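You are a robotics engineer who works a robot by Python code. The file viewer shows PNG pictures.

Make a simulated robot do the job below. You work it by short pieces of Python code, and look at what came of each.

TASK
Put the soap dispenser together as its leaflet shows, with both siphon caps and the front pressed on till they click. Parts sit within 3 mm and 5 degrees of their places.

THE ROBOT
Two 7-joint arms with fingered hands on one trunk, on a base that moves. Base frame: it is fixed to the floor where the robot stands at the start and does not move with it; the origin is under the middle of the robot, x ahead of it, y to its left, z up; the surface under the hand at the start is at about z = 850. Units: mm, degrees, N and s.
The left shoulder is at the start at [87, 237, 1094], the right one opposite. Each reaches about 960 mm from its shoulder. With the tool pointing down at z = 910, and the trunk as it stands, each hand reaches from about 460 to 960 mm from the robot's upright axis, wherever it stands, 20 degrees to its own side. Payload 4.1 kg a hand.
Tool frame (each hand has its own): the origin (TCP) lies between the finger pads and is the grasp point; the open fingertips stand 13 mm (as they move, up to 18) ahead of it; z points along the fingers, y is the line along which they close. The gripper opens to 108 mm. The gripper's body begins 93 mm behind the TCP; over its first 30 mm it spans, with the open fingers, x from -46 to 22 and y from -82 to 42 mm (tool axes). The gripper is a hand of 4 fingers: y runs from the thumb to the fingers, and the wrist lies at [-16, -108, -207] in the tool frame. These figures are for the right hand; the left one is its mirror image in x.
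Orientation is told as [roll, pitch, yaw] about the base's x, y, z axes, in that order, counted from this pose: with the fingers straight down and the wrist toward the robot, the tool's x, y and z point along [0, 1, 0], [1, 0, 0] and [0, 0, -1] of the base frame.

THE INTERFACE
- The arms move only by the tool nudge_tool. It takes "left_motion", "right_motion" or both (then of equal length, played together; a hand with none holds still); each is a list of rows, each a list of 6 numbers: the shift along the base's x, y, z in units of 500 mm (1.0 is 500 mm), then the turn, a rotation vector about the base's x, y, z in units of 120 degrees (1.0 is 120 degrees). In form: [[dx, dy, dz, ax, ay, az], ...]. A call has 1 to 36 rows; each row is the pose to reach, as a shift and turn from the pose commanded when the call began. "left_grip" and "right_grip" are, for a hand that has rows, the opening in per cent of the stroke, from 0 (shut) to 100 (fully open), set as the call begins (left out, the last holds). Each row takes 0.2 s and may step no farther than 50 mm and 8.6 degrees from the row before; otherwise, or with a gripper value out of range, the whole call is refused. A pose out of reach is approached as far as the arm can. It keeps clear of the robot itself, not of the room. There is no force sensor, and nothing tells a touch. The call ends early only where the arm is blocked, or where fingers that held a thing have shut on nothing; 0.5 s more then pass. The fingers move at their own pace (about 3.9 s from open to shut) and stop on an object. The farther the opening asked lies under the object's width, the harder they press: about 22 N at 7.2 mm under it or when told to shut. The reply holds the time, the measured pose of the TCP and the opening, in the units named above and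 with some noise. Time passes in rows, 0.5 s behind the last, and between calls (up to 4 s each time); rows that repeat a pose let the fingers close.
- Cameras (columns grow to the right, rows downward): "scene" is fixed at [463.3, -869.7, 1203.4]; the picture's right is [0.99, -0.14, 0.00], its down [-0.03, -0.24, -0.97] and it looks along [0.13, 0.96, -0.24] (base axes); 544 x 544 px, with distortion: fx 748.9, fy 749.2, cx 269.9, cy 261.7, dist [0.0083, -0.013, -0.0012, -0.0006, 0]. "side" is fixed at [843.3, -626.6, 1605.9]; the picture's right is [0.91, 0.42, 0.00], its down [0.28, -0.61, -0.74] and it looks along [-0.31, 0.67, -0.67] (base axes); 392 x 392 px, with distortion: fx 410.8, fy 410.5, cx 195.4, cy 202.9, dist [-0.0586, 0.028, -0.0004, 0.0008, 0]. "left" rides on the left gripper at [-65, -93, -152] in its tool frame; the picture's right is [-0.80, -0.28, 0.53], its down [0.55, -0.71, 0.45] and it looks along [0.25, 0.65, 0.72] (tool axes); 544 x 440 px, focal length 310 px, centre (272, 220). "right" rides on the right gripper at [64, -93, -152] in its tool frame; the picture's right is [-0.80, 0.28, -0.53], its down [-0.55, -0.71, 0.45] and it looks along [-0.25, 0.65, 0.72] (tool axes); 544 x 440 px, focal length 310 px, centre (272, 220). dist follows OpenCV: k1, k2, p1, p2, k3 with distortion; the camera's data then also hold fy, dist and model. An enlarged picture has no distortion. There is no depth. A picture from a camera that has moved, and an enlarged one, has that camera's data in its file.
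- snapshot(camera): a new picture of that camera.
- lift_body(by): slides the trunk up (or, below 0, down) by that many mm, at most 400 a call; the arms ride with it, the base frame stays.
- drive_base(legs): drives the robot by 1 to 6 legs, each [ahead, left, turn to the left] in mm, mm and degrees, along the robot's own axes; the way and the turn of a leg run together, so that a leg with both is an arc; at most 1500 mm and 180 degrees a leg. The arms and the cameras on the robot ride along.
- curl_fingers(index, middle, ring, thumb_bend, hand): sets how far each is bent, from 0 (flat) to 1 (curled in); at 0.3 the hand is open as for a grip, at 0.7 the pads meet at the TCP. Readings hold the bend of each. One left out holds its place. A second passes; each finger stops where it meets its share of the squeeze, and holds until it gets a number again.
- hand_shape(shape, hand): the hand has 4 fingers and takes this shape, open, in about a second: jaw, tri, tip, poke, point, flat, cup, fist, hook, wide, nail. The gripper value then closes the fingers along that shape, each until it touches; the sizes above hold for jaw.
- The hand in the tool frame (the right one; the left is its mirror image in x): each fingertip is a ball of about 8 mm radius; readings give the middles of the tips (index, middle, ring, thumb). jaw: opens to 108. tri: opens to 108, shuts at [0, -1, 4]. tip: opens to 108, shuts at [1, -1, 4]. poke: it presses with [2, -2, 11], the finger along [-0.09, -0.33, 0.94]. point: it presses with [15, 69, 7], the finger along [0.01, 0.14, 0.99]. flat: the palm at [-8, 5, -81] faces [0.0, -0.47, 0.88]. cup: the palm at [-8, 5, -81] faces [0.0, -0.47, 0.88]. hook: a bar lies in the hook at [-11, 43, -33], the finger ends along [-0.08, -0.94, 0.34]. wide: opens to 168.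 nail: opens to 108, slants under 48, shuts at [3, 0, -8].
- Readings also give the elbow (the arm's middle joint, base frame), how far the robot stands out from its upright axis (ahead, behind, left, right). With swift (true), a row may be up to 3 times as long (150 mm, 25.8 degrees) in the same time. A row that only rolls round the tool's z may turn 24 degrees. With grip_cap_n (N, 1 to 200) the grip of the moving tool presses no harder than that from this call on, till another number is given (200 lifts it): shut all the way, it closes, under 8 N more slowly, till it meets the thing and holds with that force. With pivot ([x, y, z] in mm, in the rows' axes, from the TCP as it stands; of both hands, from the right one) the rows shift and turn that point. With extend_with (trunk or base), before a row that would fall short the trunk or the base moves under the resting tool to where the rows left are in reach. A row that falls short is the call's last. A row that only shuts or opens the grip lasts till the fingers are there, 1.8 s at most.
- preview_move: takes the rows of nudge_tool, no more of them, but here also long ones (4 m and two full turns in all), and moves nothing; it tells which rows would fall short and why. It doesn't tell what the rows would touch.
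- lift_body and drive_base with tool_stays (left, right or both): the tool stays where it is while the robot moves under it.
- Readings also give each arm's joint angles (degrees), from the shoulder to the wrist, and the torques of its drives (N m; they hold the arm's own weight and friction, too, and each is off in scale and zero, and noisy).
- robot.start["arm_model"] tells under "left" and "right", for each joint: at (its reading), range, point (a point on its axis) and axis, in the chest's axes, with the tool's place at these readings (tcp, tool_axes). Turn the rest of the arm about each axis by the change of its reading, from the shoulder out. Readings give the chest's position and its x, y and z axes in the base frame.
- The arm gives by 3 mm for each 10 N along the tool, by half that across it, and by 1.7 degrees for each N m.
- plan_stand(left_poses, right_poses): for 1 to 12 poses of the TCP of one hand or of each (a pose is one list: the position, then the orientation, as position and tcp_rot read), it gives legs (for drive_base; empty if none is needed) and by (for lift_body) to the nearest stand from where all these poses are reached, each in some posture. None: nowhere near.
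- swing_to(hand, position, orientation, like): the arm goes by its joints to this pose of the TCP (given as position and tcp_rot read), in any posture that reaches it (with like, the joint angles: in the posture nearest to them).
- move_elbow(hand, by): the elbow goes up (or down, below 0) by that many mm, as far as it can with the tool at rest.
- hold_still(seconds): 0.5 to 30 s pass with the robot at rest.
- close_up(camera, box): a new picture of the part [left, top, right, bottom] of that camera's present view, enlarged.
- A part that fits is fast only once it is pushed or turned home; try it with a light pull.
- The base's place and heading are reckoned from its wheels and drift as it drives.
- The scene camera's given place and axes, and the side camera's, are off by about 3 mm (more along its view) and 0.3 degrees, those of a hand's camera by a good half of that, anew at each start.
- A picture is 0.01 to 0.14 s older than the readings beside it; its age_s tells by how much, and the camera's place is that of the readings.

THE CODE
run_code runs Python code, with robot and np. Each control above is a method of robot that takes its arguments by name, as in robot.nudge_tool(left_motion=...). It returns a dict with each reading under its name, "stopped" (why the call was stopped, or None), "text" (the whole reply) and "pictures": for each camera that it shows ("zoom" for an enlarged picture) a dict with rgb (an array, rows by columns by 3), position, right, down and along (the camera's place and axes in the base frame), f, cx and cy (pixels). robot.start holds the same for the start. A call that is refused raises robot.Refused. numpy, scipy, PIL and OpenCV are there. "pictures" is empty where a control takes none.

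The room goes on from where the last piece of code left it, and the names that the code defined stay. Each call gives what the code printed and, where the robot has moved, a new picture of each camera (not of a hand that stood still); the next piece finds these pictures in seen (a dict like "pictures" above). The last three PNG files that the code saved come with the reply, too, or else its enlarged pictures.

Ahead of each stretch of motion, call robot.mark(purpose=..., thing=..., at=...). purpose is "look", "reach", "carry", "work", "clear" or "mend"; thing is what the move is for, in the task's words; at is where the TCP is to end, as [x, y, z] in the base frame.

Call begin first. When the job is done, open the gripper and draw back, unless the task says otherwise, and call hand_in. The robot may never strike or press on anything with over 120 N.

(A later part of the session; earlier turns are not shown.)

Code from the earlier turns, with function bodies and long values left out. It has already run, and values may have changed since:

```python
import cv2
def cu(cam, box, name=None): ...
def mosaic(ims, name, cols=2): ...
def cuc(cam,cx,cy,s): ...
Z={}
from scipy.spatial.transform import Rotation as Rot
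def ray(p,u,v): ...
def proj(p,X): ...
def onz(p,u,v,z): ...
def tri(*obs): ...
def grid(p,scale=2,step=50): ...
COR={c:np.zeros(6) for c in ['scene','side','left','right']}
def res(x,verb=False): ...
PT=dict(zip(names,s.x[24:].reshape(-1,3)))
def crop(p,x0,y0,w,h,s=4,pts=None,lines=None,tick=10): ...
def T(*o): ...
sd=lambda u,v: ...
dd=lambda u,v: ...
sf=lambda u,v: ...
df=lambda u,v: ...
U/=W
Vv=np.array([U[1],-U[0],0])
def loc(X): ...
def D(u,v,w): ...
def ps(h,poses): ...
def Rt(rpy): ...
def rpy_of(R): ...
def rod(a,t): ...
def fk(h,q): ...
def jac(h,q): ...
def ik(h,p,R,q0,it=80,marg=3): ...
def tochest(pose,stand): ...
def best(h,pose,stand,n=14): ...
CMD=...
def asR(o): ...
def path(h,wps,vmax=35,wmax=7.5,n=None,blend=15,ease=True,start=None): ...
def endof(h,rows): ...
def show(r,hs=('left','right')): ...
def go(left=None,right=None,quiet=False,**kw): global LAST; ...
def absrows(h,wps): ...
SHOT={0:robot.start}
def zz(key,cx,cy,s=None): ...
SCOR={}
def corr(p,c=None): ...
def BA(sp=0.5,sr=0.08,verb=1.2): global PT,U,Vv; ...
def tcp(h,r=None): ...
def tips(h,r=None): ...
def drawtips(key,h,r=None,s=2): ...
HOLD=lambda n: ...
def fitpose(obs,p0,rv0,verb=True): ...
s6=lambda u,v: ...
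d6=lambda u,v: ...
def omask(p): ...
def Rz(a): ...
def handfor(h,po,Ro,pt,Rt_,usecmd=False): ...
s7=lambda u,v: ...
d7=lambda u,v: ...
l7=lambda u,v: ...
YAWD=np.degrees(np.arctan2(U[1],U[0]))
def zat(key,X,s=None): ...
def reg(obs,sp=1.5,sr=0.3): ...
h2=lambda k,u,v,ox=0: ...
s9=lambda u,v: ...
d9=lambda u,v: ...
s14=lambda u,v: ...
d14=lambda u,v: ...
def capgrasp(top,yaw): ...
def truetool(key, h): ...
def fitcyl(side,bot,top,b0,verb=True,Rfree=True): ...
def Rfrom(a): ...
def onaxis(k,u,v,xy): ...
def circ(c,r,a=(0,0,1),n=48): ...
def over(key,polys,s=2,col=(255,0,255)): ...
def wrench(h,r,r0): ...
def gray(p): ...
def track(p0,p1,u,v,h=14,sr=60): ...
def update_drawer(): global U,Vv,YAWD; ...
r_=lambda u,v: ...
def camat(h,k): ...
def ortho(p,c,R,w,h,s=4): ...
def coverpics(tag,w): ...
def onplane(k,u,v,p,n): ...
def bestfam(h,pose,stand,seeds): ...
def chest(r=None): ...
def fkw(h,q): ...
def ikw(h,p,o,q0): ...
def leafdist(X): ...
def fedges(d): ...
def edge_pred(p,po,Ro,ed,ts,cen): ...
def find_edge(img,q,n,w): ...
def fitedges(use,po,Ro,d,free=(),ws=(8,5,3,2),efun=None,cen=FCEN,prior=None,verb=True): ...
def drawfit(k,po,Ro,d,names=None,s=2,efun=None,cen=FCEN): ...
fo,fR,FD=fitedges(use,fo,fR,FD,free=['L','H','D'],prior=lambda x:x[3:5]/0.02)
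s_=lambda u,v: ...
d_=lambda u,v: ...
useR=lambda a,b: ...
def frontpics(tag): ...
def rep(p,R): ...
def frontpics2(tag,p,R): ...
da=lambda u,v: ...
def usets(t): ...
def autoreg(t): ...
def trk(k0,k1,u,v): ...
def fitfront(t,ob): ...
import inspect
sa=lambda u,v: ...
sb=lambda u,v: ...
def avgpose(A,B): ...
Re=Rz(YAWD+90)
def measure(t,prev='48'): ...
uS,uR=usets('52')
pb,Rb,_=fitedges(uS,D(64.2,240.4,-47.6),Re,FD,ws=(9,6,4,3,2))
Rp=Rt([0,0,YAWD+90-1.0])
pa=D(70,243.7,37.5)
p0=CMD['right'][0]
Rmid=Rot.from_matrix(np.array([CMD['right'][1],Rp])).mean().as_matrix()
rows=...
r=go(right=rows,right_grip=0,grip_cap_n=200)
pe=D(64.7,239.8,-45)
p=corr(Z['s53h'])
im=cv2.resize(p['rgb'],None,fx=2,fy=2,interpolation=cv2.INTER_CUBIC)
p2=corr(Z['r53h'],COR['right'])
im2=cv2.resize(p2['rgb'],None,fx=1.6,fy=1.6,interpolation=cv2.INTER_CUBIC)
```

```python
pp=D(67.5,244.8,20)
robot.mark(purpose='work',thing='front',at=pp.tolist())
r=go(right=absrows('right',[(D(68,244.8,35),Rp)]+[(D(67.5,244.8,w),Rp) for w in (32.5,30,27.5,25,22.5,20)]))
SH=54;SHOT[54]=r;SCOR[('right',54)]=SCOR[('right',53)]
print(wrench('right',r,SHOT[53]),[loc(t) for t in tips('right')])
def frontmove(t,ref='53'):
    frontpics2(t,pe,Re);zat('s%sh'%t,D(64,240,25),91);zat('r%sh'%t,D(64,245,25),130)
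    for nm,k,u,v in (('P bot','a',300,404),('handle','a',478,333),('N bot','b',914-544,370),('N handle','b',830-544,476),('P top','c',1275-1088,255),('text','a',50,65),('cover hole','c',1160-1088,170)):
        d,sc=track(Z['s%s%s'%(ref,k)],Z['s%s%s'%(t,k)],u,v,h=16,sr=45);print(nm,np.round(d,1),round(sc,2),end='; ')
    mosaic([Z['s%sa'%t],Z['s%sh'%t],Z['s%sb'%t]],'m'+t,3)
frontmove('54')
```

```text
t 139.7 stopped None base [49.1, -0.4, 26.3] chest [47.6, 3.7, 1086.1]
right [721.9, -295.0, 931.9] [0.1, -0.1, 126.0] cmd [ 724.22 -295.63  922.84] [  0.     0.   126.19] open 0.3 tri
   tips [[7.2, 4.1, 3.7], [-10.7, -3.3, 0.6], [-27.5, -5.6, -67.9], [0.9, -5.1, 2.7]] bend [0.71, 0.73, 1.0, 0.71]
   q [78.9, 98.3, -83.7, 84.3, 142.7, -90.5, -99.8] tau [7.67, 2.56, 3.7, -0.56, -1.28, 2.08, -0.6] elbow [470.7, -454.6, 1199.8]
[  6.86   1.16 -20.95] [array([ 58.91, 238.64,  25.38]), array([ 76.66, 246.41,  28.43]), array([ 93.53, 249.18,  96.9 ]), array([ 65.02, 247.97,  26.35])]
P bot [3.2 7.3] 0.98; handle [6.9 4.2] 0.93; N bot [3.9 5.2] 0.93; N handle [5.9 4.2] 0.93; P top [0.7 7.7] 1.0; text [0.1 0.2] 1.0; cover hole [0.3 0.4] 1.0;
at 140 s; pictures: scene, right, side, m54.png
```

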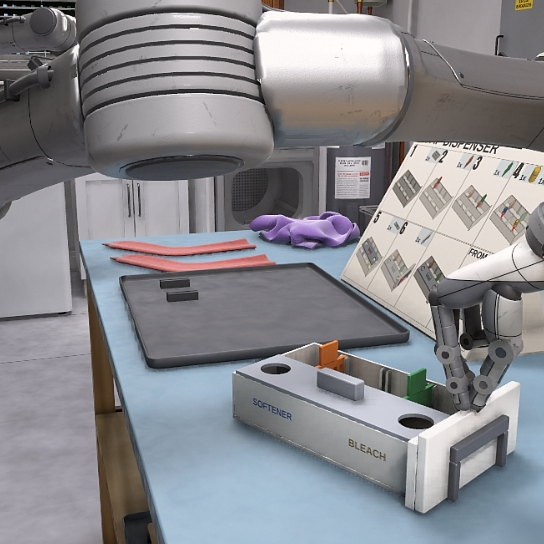

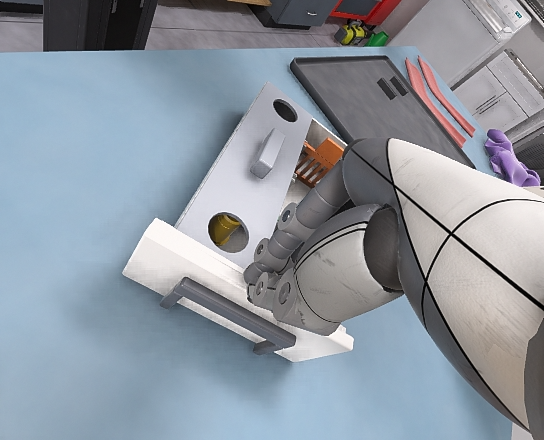

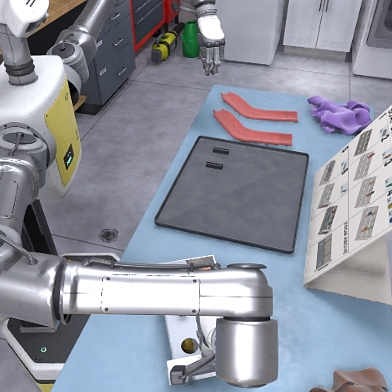

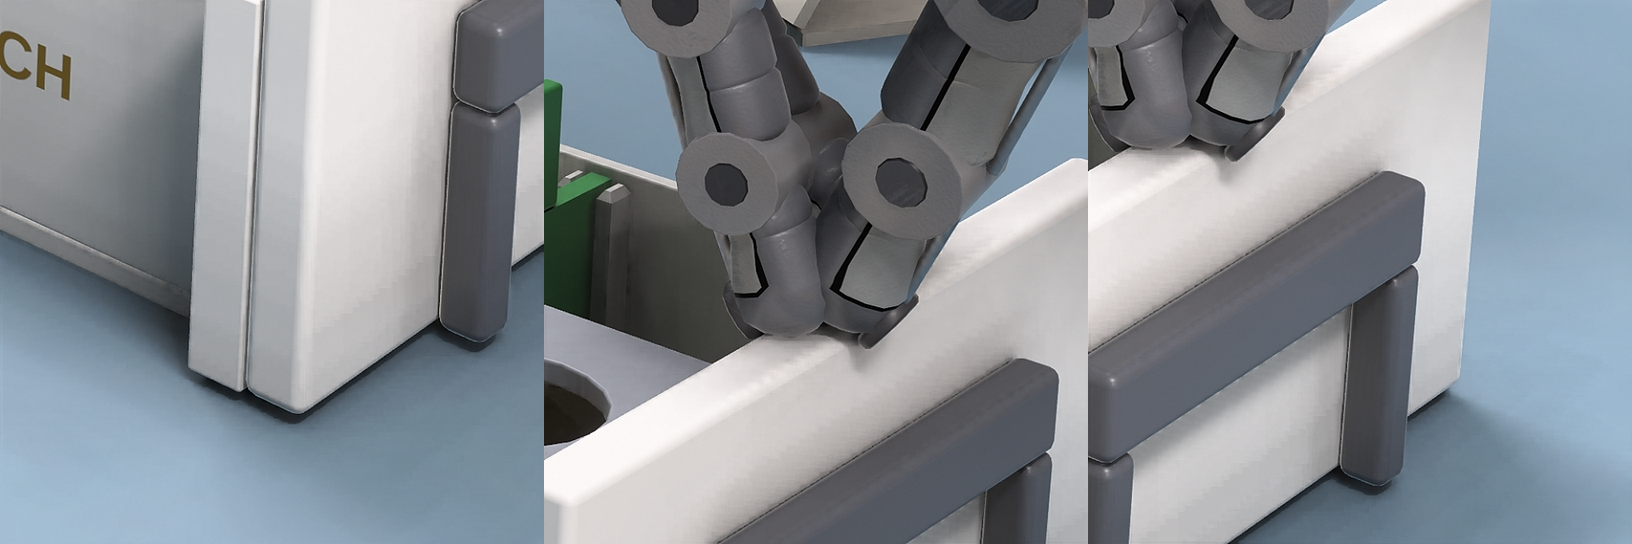

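```python
def ffix(t):
    uS={'s%sa'%t:[('vRP',0,.7),('botF',.85,1)],'s%sb'%t:[('vFN',0,.9),('botF',0,.08)],'s%sc'%t:[('vRP',.5,1),('topB',.72,1)]}
    pr=lambda x:np.array([(loc(x[:3])[0]-64.2)*20])
    pb,Rb,_=fitedges(uS,D(64.2,240.0,-48),Re,FD,ws=(9,6,4,3,2),prior=pr,verb=False);rep(pb,Rb);return pb,Rb
for t in ('53','54'): ffix(t)
mosaic([crop(Z['s53a'],160,320,180,120,4),crop(Z['s54a'],160,320,180,120,4),crop(Z['s53c'],90,220,180,120,4),crop(Z['s54c'],90,220,180,120,4),crop(Z['s53b'],230,350,180,150,4),crop(Z['s54b'],230,350,180,150,4)],'c54',2)
```

```text
origin [ 64.19 239.3  -47.5 ] ends [-14.06 239.6  -47.34] [142.45 239.   -47.65] top [ 64.33 239.28  21.  ] eul [0.12 0.01 0.22]
origin [ 64.19 239.75 -48.6 ] ends [-14.06 240.05 -48.43] [142.45 239.45 -48.77] top [ 64.34 239.45  19.9 ] eul [0.12 0.25 0.22]
at 140 s; pictures: c54.png
```

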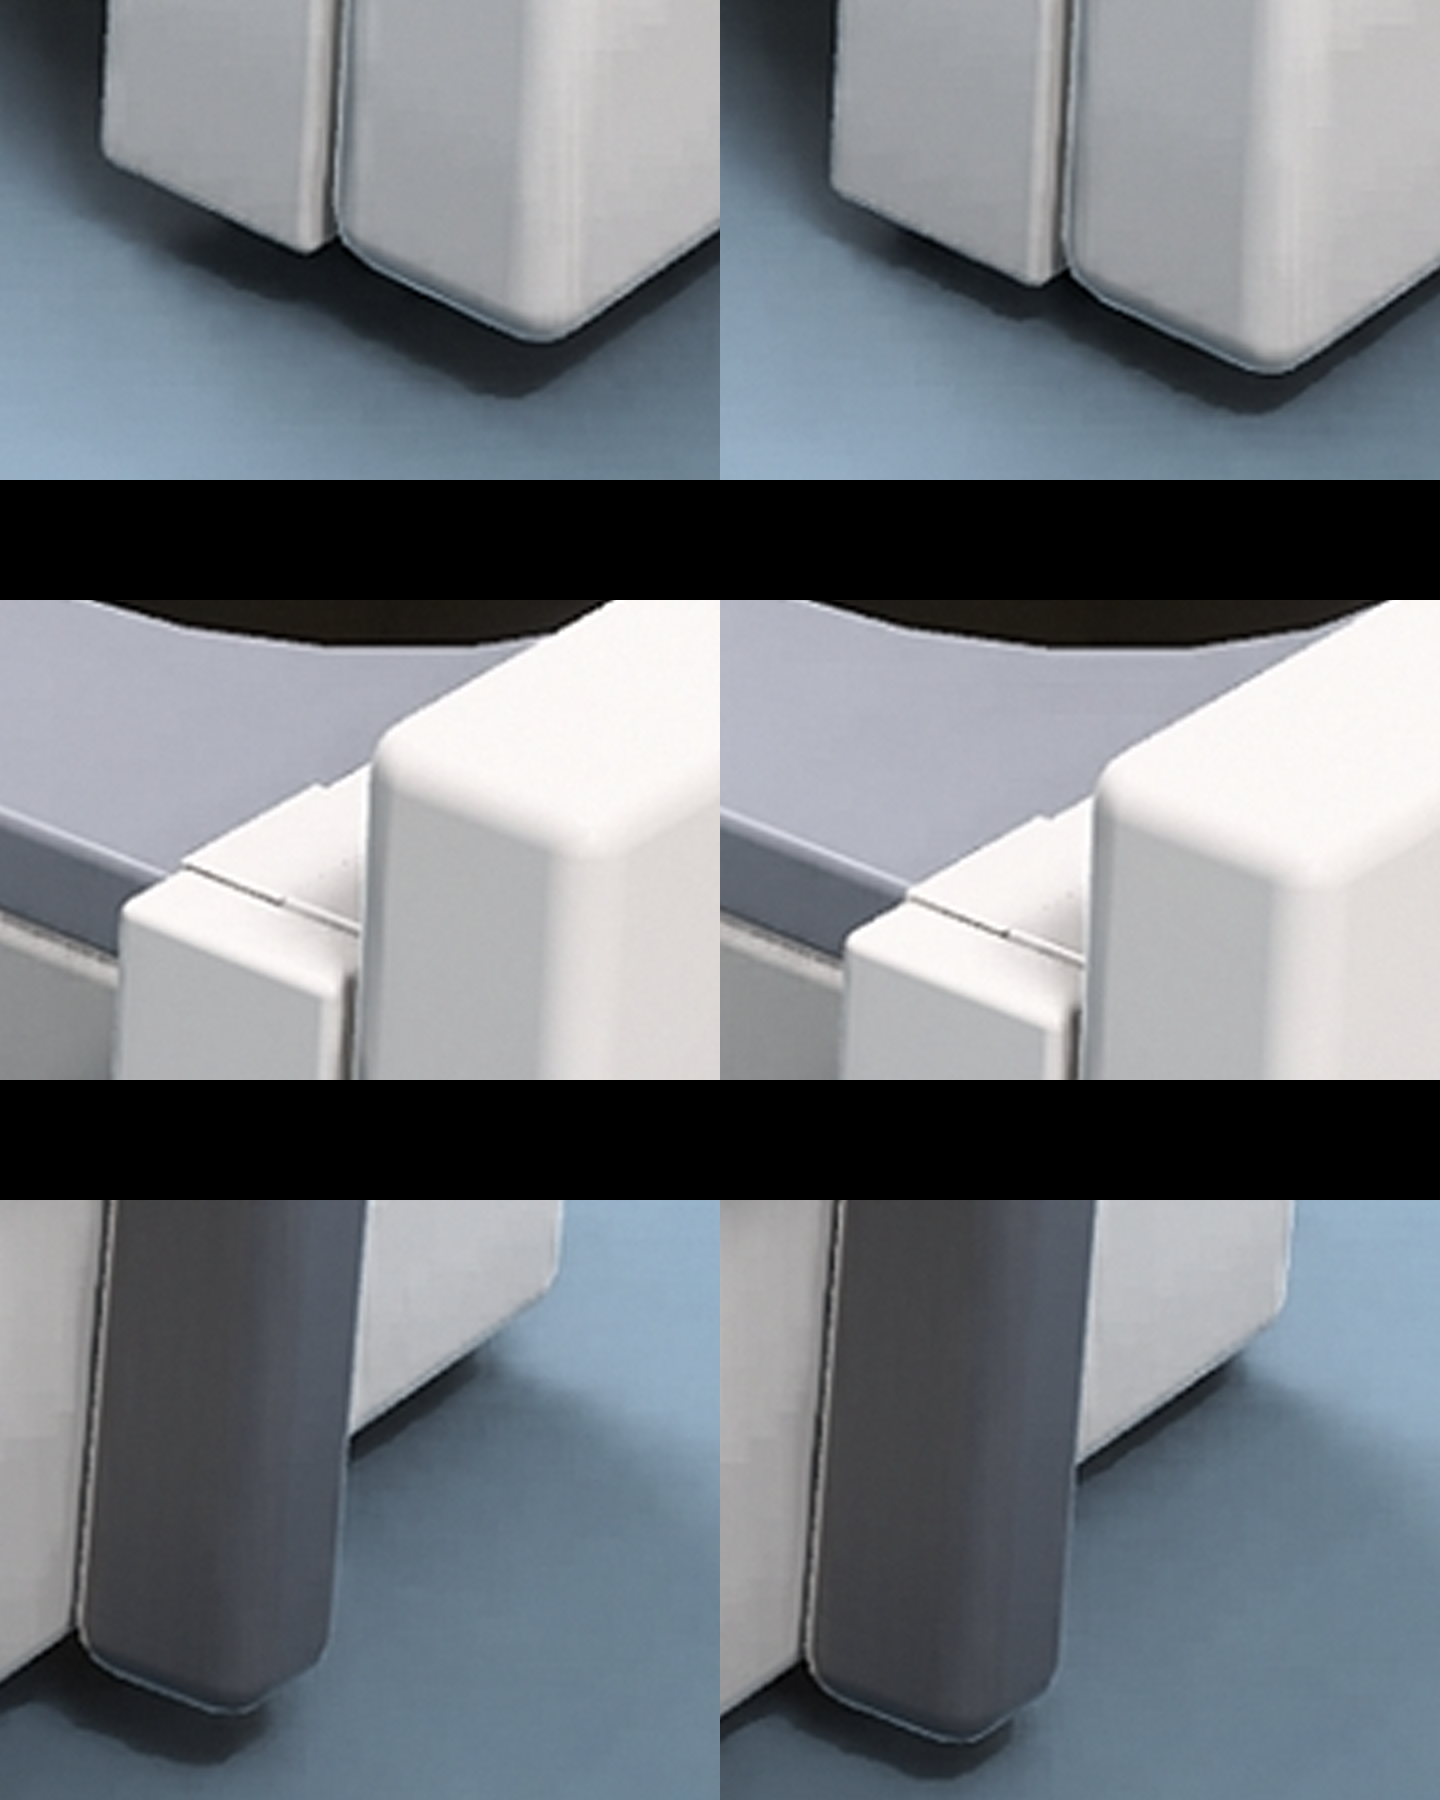

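```python
pp=D(66.5,244.3,14.5)
robot.mark(purpose='work',thing='front',at=pp.tolist())
r=go(right=path('right',[(pp,Rp)],n=3,ease=False))
SH=55;SHOT[55]=r;SCOR[('right',55)]=SCOR[('right',54)]
print(wrench('right',r,SHOT[53]),[loc(t) for t in tips('right')])
frontmove('55');print();ffix('55')
```

```text
t 140.8 stopped None base [49.2, -0.4, 26.3] chest [46.6, 4.5, 1086.0]
right [723.0, -292.7, 930.9] [-0.2, 0.1, 126.1] cmd [ 723.12 -295.84  917.34] [  0.     0.   126.19] open 0.3 tri
   tips [[8.6, 0.9, 4.1], [-10.7, -3.3, 0.6], [-26.8, -3.9, -71.3], [0.9, -5.1, 2.7]] bend [0.7, 0.73, 1.0, 0.72]
   q [78.8, 98.2, -83.5, 84.3, 142.5, -90.2, -100.0] tau [0.89, 2.86, -1.05, 1.82, -1.47, 0.3, -0.21] elbow [472.1, -453.6, 1200.2]
[ -2.41   2.39 -30.55] [array([ 59.73, 240.67,  23.93]), array([ 78.94, 245.23,  27.5 ]), array([ 94.77, 246.  ,  99.46]), array([ 67.31, 246.81,  25.36])]
P bot [2.2 7.9] 0.98; handle [6.8 4.3] 0.92; N bot [3.4 5.4] 0.94; N handle [5.6 4.1] 0.93; P top [0.5 7.9] 0.99; text [-0.1  0.4] 0.99; cover hole [0.1 0.4] 1.0; 
origin [ 64.19 239.71 -48.63] ends [-14.06 240.02 -48.47] [142.45 239.39 -48.79] top [ 64.33 239.42  19.87] eul [0.12 0.24 0.23]
at 141 s; pictures: scene, side, m55.png
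```

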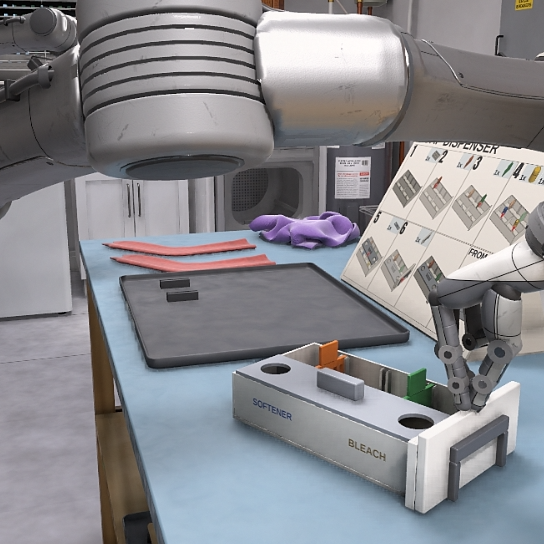

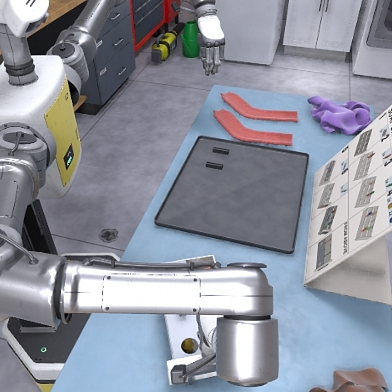

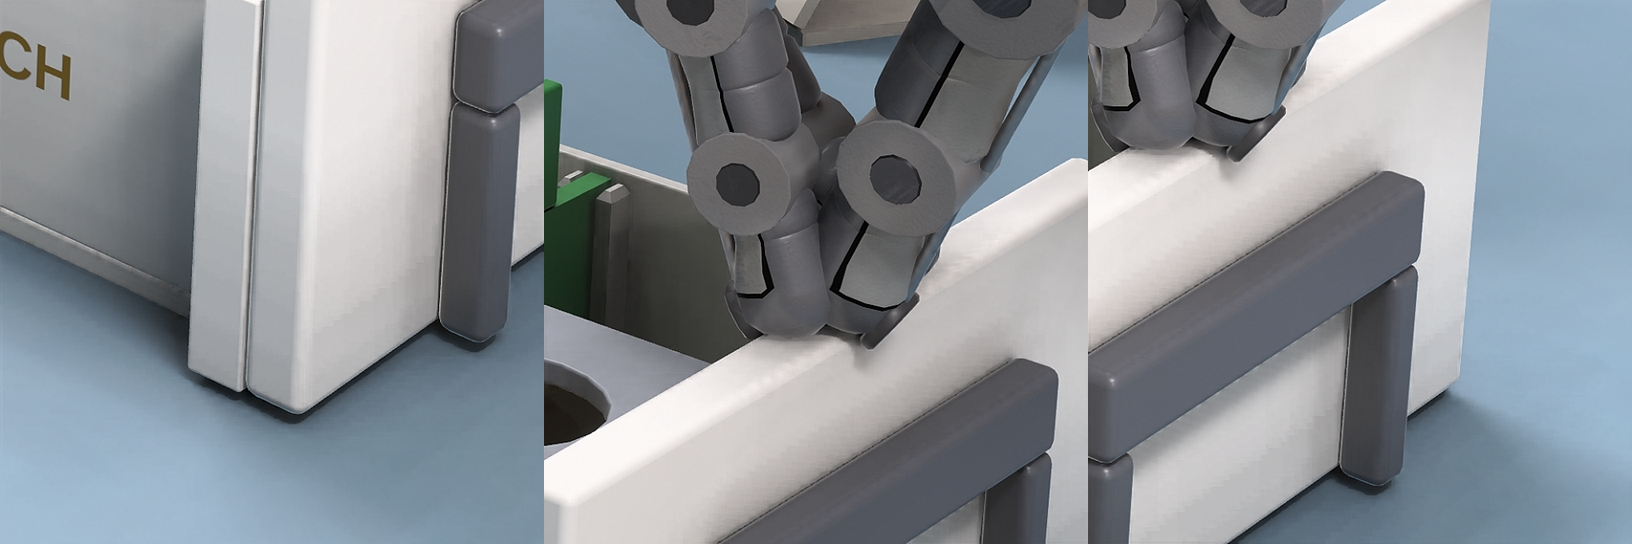

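```python
pp=D(70,243,36)
robot.mark(purpose='clear',thing='front',at=pp.tolist())
r=go(right=absrows('right',[(D(67,244,21),Rp),(D(67.3,243.8,29),Rp),(D(67.5,243.6,34),Rp),(pp,Rp)]))
SH=56;SHOT[56]=r;SCOR[('right',56)]=SCOR[('right',55)]
print(wrench('right',r,SHOT[53]),[loc(t) for t in tips('right')])
frontmove('56');print();ffix('56')
print({k:np.round(loc(v),1).tolist() for k,v in PT.items()})
zat('r56i',D(70,215,5),150)
mosaic([Z['r56i']],'r56i',1)
```

```text
t 142.1 stopped None base [49.1, -0.4, 26.3] chest [50.2, 2.0, 1086.3]
right [724.0, -293.5, 939.2] [0.0, -0.1, 126.4] cmd [ 725.13 -292.69  938.84] [  0.     0.   126.19] open 0.3 tri
   tips [[4.1, 8.5, 6.1], [-11.0, -8.0, -1.9], [-26.8, -3.9, -71.3], [2.9, -0.3, 1.4]] bend [0.67, 0.75, 1.0, 0.74]
   q [79.3, 98.4, -82.7, 84.4, 142.6, -91.4, -99.1] tau [13.72, 8.84, 10.01, -2.14, -0.57, 0.06, 0.16] elbow [471.1, -453.6, 1201.7]
[ 0.43 -0.86  2.66] [array([ 64.63, 234.4 ,  30.27]), array([ 79.5 , 251.12,  38.24]), array([ 95.35, 247.36, 107.65]), array([ 65.71, 243.22,  34.96])]
P bot [2.2 7.1] 0.99; handle [6.  4.2] 0.93; N bot [3.1 5.2] 0.95; N handle [5.5 4.1] 0.93; P top [0.4 7.3] 0.99; text [-0.3  0.1] 0.99; cover hole [-0.3 -0. ] 1.0; 
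origin [ 64.19 239.67 -48.58] ends [-14.06 239.95 -48.38] [142.45 239.38 -48.78] top [ 64.37 239.37  19.92] eul [0.15 0.25 0.21]
{'A': [0.0, 0.0, 0.0], 'B': [129.4, 0.0, -0.0], 'Ab': [0.0, 0.0, -51.6], 'FLb': [-9.0, 238.9, -47.6], 'FRb': [138.3, 239.1, -47.7], 'FLt': [-9.0, 238.9, 5.0], 'FRt': [138.4, 238.8, 5.1], 'pegB': [33.1, 59.7, -20.0], 'blue': [329.9, -49.7, -11.9], 'yel': [334.4, -253.9, -11.9], 'C1': [258.1, -339.1, -37.9], 'C2': [314.8, -308.5, -37.9], 'C3': [205.3, -106.9, -37.9], 'C4': [148.8, -137.6, -37.9], 'pegY': [33.0, 179.2, -20.0], 'o_shL': [201.2, -388.0, -2.3], 'g_shL': [239.8, -458.1, -2.6]}
at 142 s; pictures: scene, right, side, m56.png, r56i.png
```

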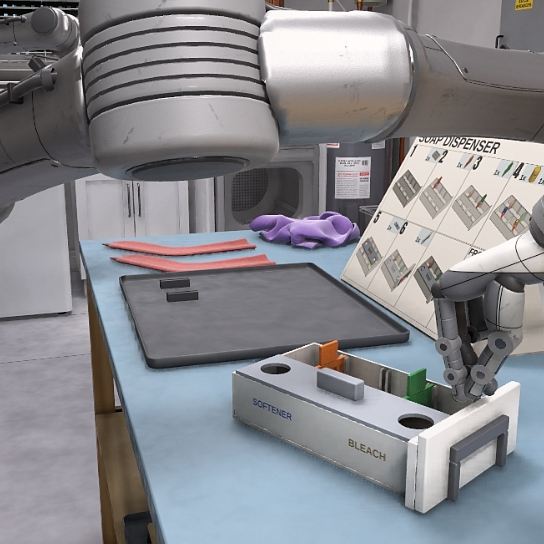

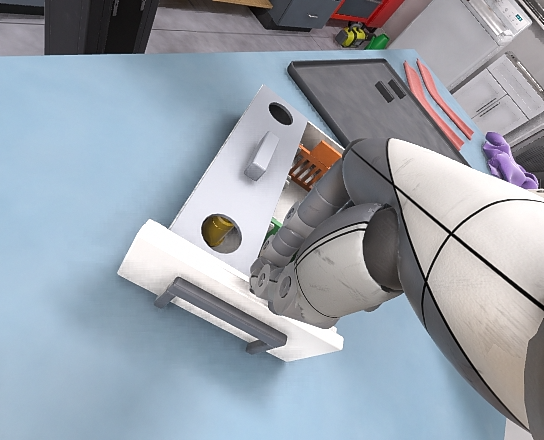

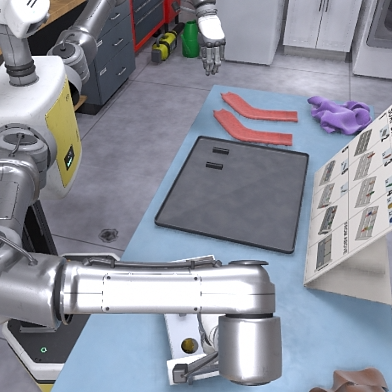

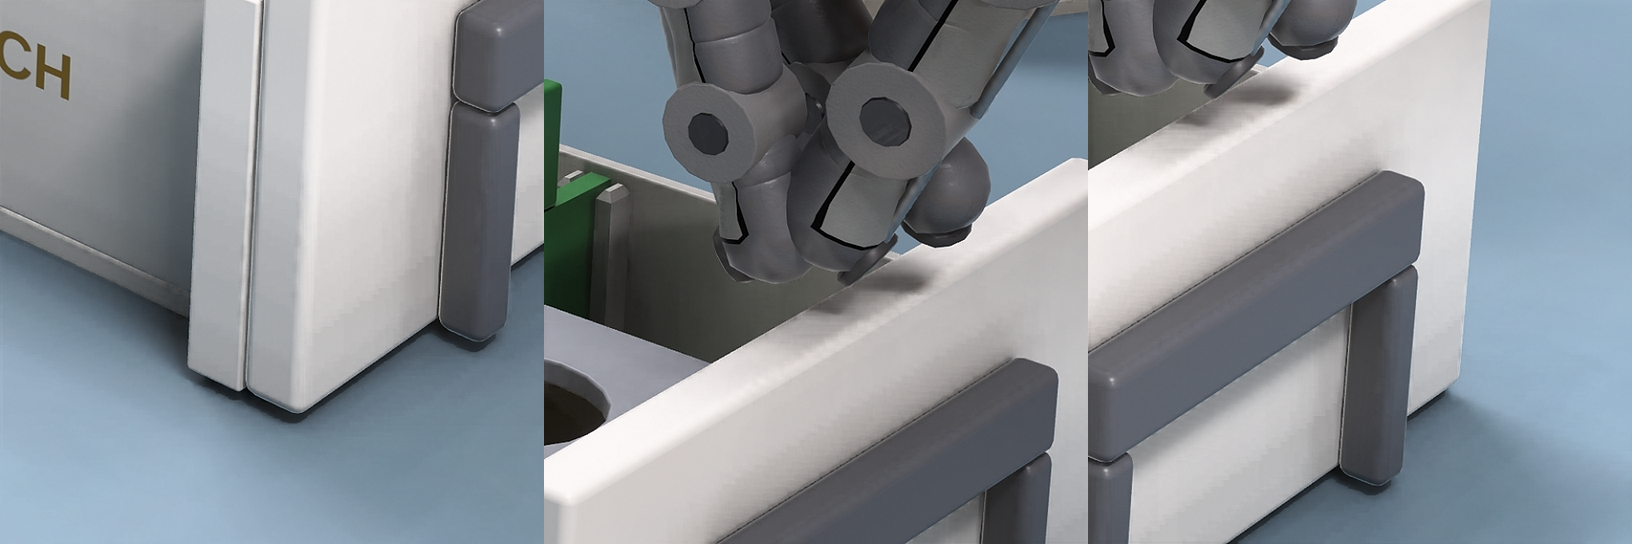

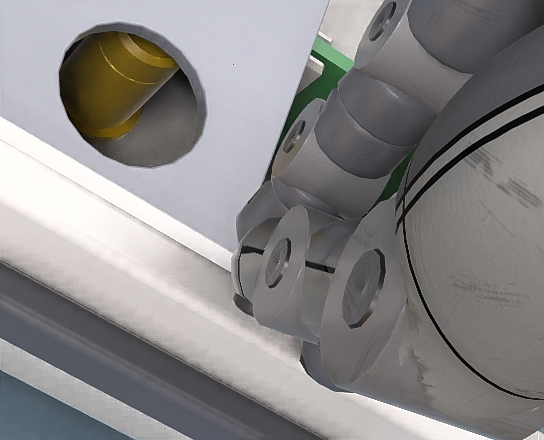

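```python
z0=PT['A'][2]
print('green tab',loc(onz(corr(Z['s51c']),1211-1088,82,z0+20.5)),loc(onz(corr(Z['s51c']),1308-1088,46,z0+20.5)))
print('cover edge',loc(onz(corr(Z['s52c']),1440-1088,137,z0+4)))
# back of the index knuckle at 36 % in shot 52
p=corr(Z['s52h']);print([proj(p,D(65,v,33))[0] for v in (190,195,200,205)])
```

```text
green tab [ 84.81 163.55  20.5 ] [109.09 165.89  20.5 ]
cover edge [ 66.34 217.27   4.  ]
[array([ -8.44, 126.29]), array([ 19.01, 135.2 ]), array([ 46.73, 144.21]), array([ 74.73, 153.3 ])]
at 142 s; pictures: none, as the robot has not moved
```

```python
Rq=Rt([0,0,YAWD+90-2.5])
pg=D(89,240.0,14.0)
robot.mark(purpose='reach',thing='front',at=pg.tolist())
rows=absrows('right',[(D(72,242.6,38),Rp),(D(76,242,39),Rp),(D(80.5,241.4,39),Rq),(D(85,240.7,38.5),Rq),(D(88,240.2,36),Rq),(D(89,240,30),Rq),(D(89,240,23),Rq),(D(89,240,17),Rq),(pg,Rq)])
r=go(right=rows,right_grip=31)
SH=57;SHOT[57]=r;SCOR[('right',57)]=SCOR[('right',56)]
print(wrench('right',r,SHOT[53]),[loc(t) for t in tips('right')])
frontmove('57','56')
```

```text
t 144.2 stopped None base [49.1, -0.4, 26.3] chest [50.2, 2.0, 1086.1]
right [738.7, -278.1, 917.0] [0.1, -0.3, 124.8] cmd [ 738.45 -278.81  916.84] [  0.     0.   124.69] open 33.4 tri
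   tips [[10.2, 25.0, 4.5], [-8.7, 24.4, 3.9], [-26.6, -7.7, -59.4], [-2.0, -24.7, 2.8]] bend [0.57, 0.58, 0.95, 0.57]
   q [79.8, 95.5, -85.8, 82.7, 142.9, -88.2, -99.2] tau [14.03, 8.46, 9.14, -1.96, -0.56, 0.06, 0.06] elbow [486.2, -440.2, 1198.1]
[ 0.47 -0.57  1.22] [array([ 80.47, 214.16,   9.81]), array([ 99.33, 215.55,  10.37]), array([115.98, 248.7 ,  73.47]), array([ 90.6 , 264.33,  11.23])]
P bot [0. 0.] 1.0; handle [ 0. -0.] 1.0; N bot [-0.  -0.1] 1.0; N handle [-0. -0.] 1.0; P top [ 0.1 -0. ] 1.0; text [0. 0.] 1.0; cover hole [-0. -0.] 1.0;
at 144 s; pictures: scene, right, side, m57.png
```

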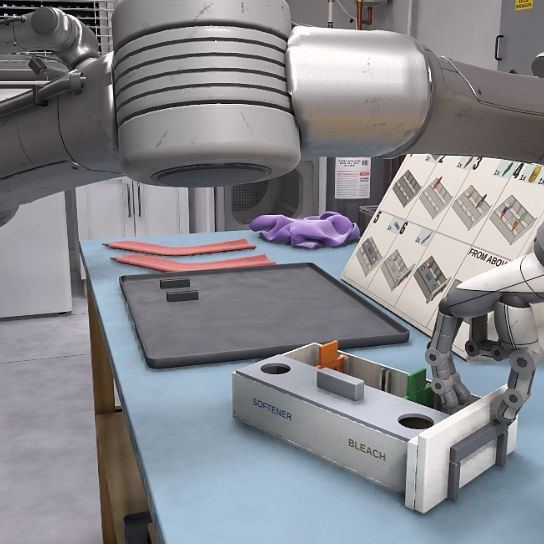

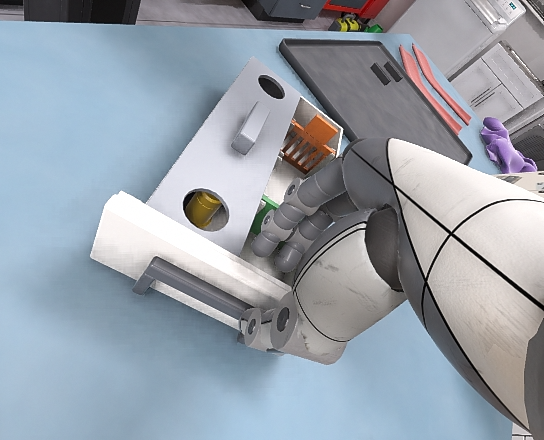

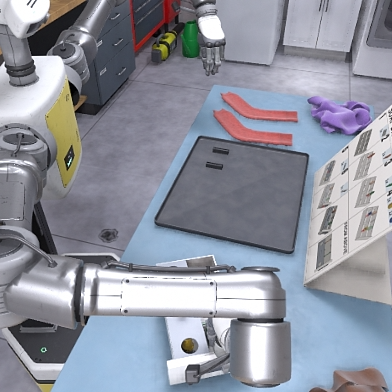

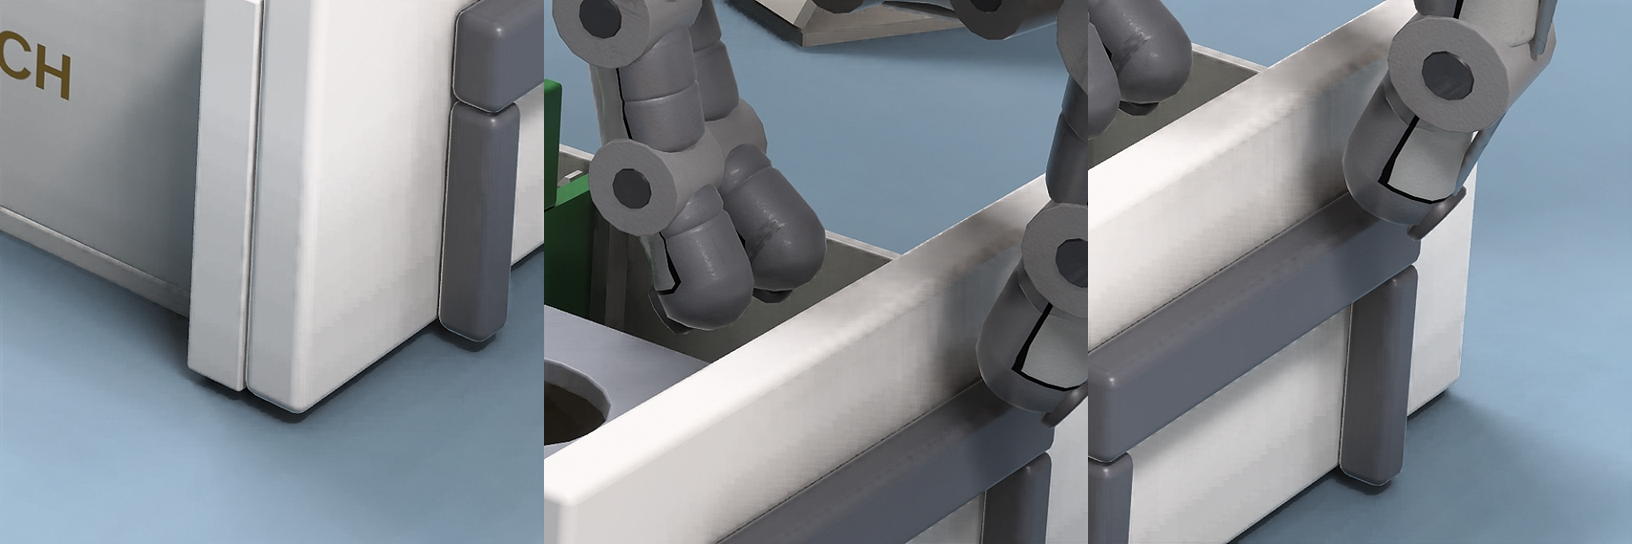

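```python
pg=D(89,240.9,13.2)
robot.mark(purpose='work',thing='front',at=(pg+[0,0,4.5]).tolist())
r=go(right=absrows('right',[(pg,Rq)]*4),right_grip=0,grip_cap_n=12)
SH=58;SHOT[58]=r;SCOR[('right',58)]=SCOR[('right',57)]
print(wrench('right',r,SHOT[57]),[loc(t) for t in tips('right')])
frontmove('58','56');print()
if 9<r['right_opening']<22:
    r=go(right=absrows('right',[(pg+[0,0,1.5],Rq),(pg+[0,0,3],Rq),(pg+[0,0,4.5],Rq)]))
    SH=59;SHOT[59]=r;SCOR[('right',59)]=SCOR[('right',58)]
    print(wrench('right',r,SHOT[57]),wrench('right',r,SHOT[58]),[loc(t) for t in tips('right')])
    frontmove('59','56');print();ffix('59')
```

```text
t 145.5 stopped None base [49.1, -0.4, 26.3] chest [50.1, 2.1, 1086.1]
right [737.6, -279.5, 917.3] [0.1, -0.3, 124.8] cmd [ 738.99 -279.53  916.04] [  0.     0.   124.69] open 18.0 tri
   tips [[9.2, 15.9, 3.6], [-8.8, 16.1, 4.4], [-26.3, -7.0, -61.0], [0.1, -16.4, 2.8]] bend [0.64, 0.64, 0.96, 0.63]
   q [79.6, 95.5, -85.8, 82.6, 142.9, -88.1, -99.4] tau [13.54, 8.91, 9.06, -2.58, -0.86, 0.11, 0.04] elbow [485.8, -440.7, 1195.3]
[ 0.25 -1.23 -0.18] [array([ 79.37, 223.74,  10.96]), array([ 97.36, 224.29,  10.13]), array([113.99, 248.45,  75.37]), array([ 87.12, 256.4 ,  11.57])]
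P bot [0.7 0.7] 1.0; handle [1.1 0.7] 0.99; N bot [1.4 1.1] 0.97; N handle [1.3 0.7] 0.99; P top [0.7 0.5] 0.99; text [1.1 0.5] 0.99; cover hole [1.2 0.4] 1.0; 
t 146.6 stopped None base [49.1, -0.4, 26.3] chest [50.5, 1.9, 1086.1]
right [740.4, -280.4, 919.0] [0.0, -0.1, 124.9] cmd [ 738.99 -279.53  920.54] [  0.     0.   124.69] open 16.2 tri
   tips [[8.9, 14.4, 4.3], [-10.2, 14.3, 4.4], [-27.1, -5.2, -70.6], [-0.5, -15.5, 3.0]] bend [0.65, 0.64, 1.0, 0.64]
   q [79.8, 95.3, -85.5, 81.9, 142.9, -88.8, -99.4] tau [15.74, 9.7, 10.42, -2.03, -0.51, -0.05, 0.18] elbow [484.9, -440.5, 1194.5]
[-0.18 -0.63  4.29] [-0.42  0.59  4.47] [array([ 81.28, 227.69,  11.88]), array([100.36, 228.55,  11.78]), array([116.46, 248.84,  86.75]), array([ 89.48, 257.94,  13.13])]
P bot [ 24.7 -10.4] 0.99; handle [ 24.9 -10.8] 0.88; N bot [ 23.9 -10.1] 0.97; N handle [ 19.5 -12.3] 0.88; P top [ 21.  -13.2] 0.99; text [21.6 -8.6] 0.99; cover hole [20.2 -9.2] 1.0; 
origin [ 64.2  240.67 -48.96] ends [-14.04 239.63 -50.25] [142.44 241.71 -47.67] top [ 63.1  238.48  19.5 ] eul [-0.94  1.82 -0.79]
at 147 s; pictures: scene, right, side, m58.png, m59.png
```

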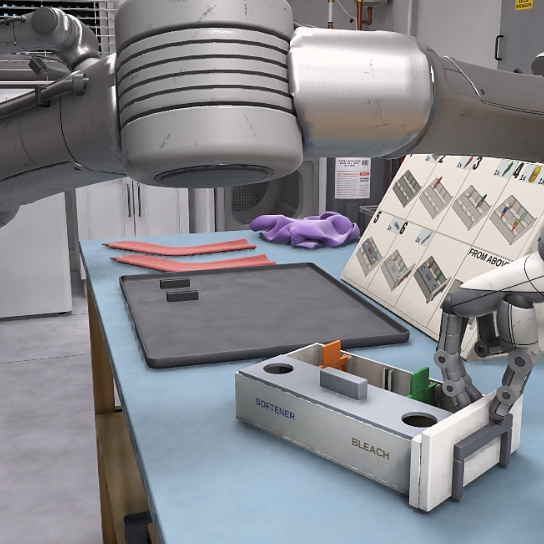

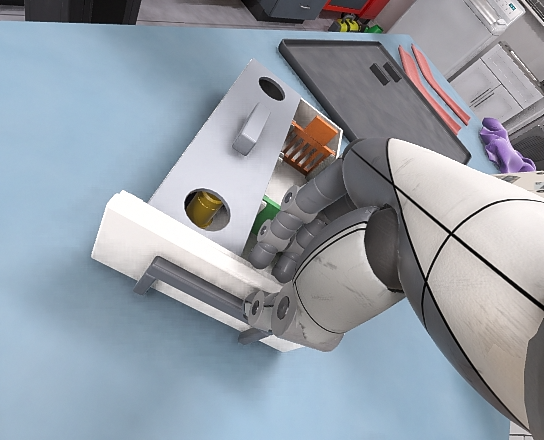

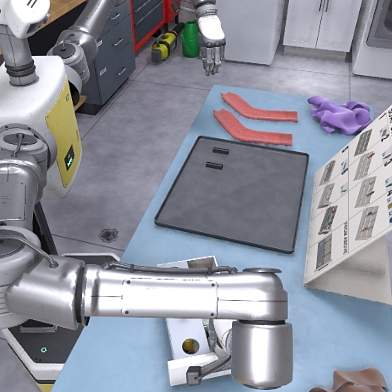

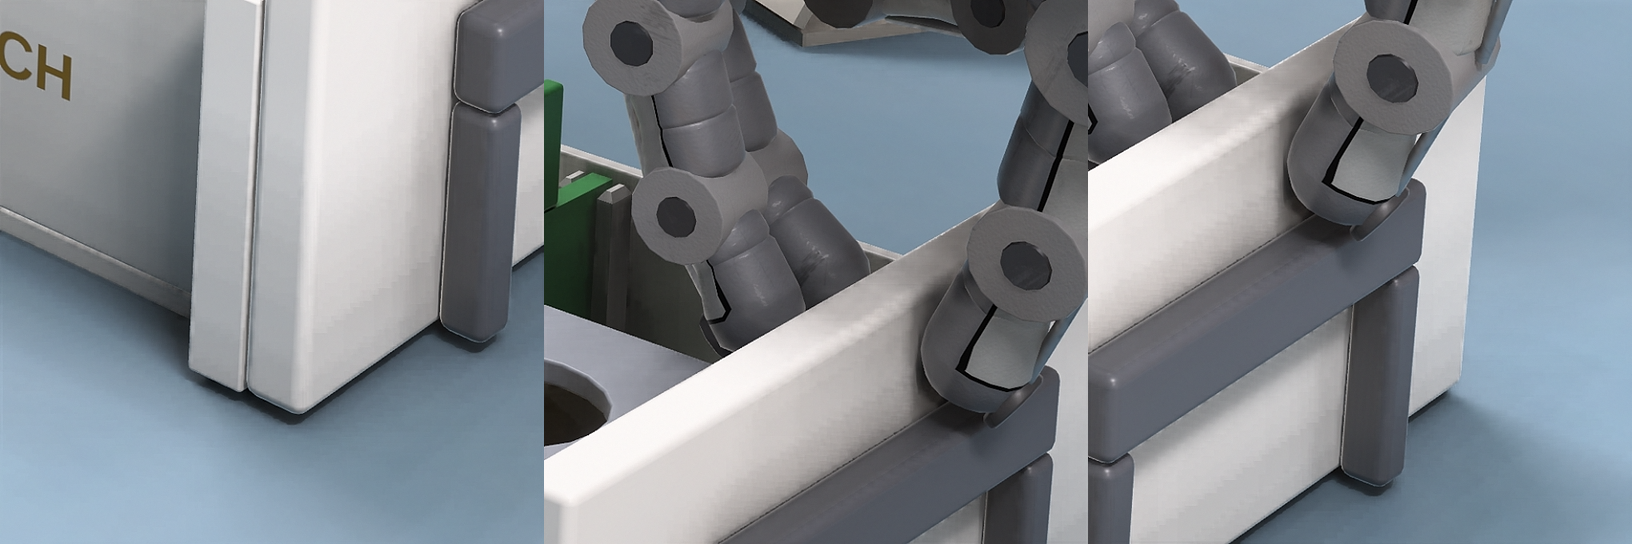

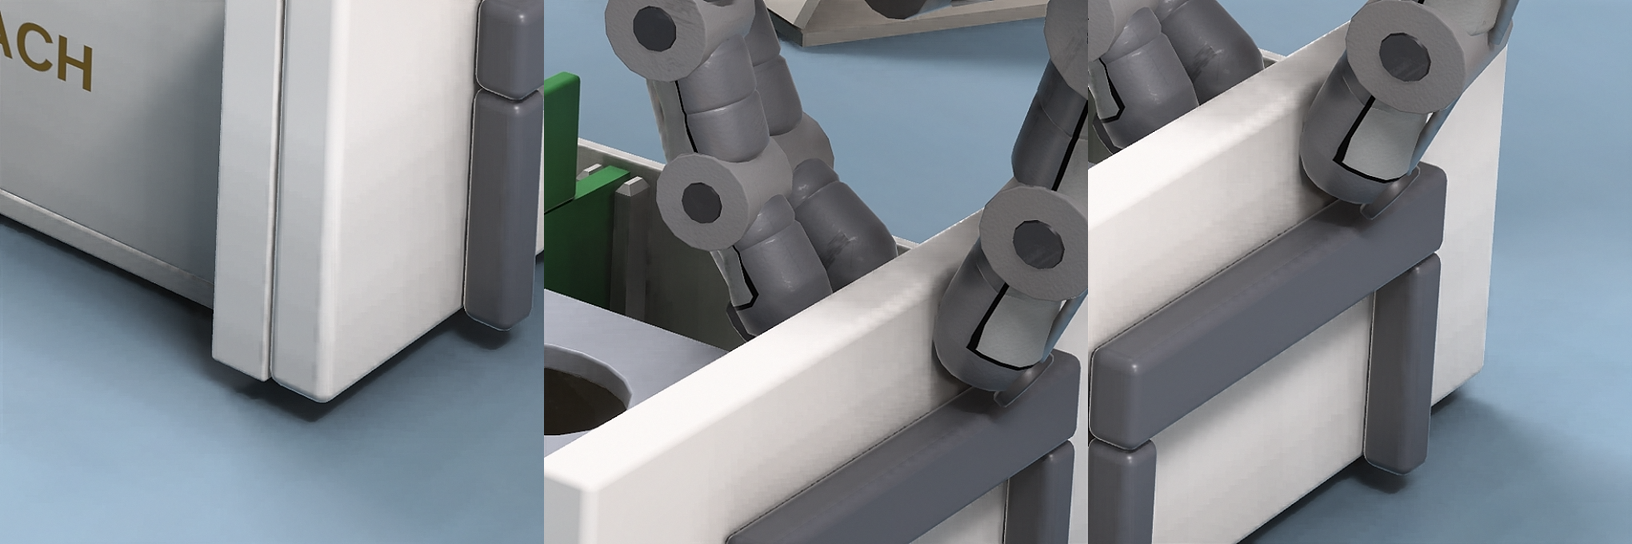

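```python
robot.mark(purpose='work',thing='front',at=(pg-[0,0,0.5]).tolist())
r=go(right=absrows('right',[(pg+[0,0,2],Rq),(pg-[0,0,0.5],Rq)]))
print(wrench('right',r,SHOT[57]))
pend=D(40,290,170)
robot.mark(purpose='clear',thing='front',at=pend.tolist())
rows=HOLD(3)+path('right',[(D(89,241.5,65),Rq),(pend,Rq)],vmax=30,blend=12)
pv=robot.preview_move(right_motion=rows);print(pv['text'][:600])
```

```text
t 147.5 stopped None base [49.1, -0.4, 26.3] chest [50.3, 2.1, 1086.2]
right [739.4, -279.8, 916.6] [0.0, -0.1, 124.9] cmd [ 738.99 -279.53  915.54] [  0.     0.   124.69] open 16.1 tri
   tips [[8.9, 14.4, 4.3], [-8.1, 15.0, 4.4], [-27.1, -5.2, -70.6], [-0.5, -16.9, 3.0]] bend [0.65, 0.64, 1.0, 0.64]
   q [79.4, 95.3, -85.5, 82.1, 142.8, -88.3, -99.6] tau [13.6, 9.34, 8.68, -1.38, -0.47, -0.16, 0.07] elbow [484.9, -440.5, 1194.5]
[-1.1   0.37 -0.4 ]
every row is in reach
right fingertips at the last pose, as now bent (base frame): [[714.0, -341.0, 1069.0], [728.0, -331.0, 1069.0], [755.0, -337.0, 1144.0], [739.0, -361.0, 1070.0]]
at 147 s; pictures: scene, right, side
```

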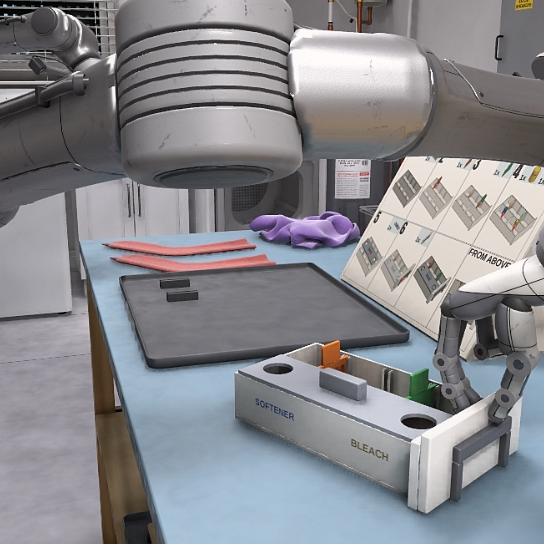

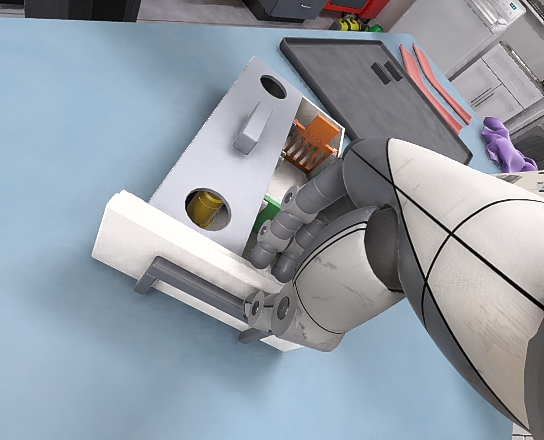

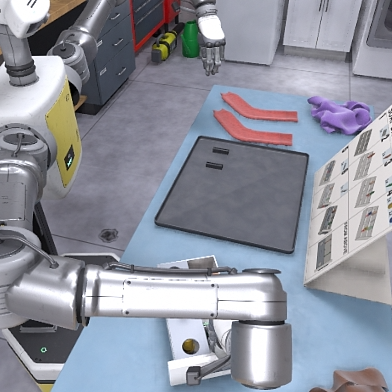

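```python
pend=D(-20,275,170)
rows2=HOLD(3)+path('right',[(D(89,241.5,65),Rq),(pend,Rq)],vmax=30,blend=12)
pv=robot.preview_move(right_motion=rows2);print(pv['text'][:200])
if 'every row is in reach' in pv['text']: rows=rows2
else: pend=D(40,290,170)
robot.mark(purpose='clear',thing='front',at=pend.tolist())
r=go(right=rows,right_grip=65)
SH=60;SHOT[60]=r;SCOR[('right',60)]=SCOR[('right',59)]
frontmove('60','56');print()
zat('s60all',D(65,130,-10),330);zat('r60all',D(65,130,0),260);zat('s60f',D(80,120,5),130);zat('s60e',D(10,30,-10),130)
mosaic([Z['s60all'],Z['r60all'],Z['s60f'],Z['s60e']],'final',2)
```

```text
every row is in reach
right fingertips at the last pose, as now bent (base frame): [[657.0, -365.0, 1069.0], [672.0, -355.0, 1069.0], [698.0, -361.0, 1144.0], [682.0, -386.0, 1070.0]]
t 151.7 stopped None base [49.1, -0.4, 26.3] chest [50.0, 0.6, 1086.0]
right [672.7, -371.7, 1072.3] [-0.1, -0.2, 124.8] cmd [ 672.77 -372.58 1072.84] [  0.     0.   124.69] open 69.9 tri
   tips [[8.9, 42.2, 3.5], [-8.9, 42.6, 4.0], [-27.6, -7.0, -60.4], [-5.0, -43.0, 3.5]] bend [0.44, 0.44, 0.95, 0.44]
   q [87.6, 109.2, -75.4, 81.7, 144.3, -110.5, -92.9] tau [9.35, 3.69, 8.54, -2.13, -0.49, 0.03, 0.04] elbow [408.4, -488.0, 1227.9]
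P bot [16.6  0.9] 1.0; handle [16.5  1.1] 0.99; N bot [15.1  1.6] 0.98; N handle [15.4  1. ] 0.99; P top [16.9  0.7] 0.99; text [15.9  0.8] 1.0; cover hole [15.9  0.1] 1.0;
at 152 s; pictures: scene, right, side, m60.png, final.png
```

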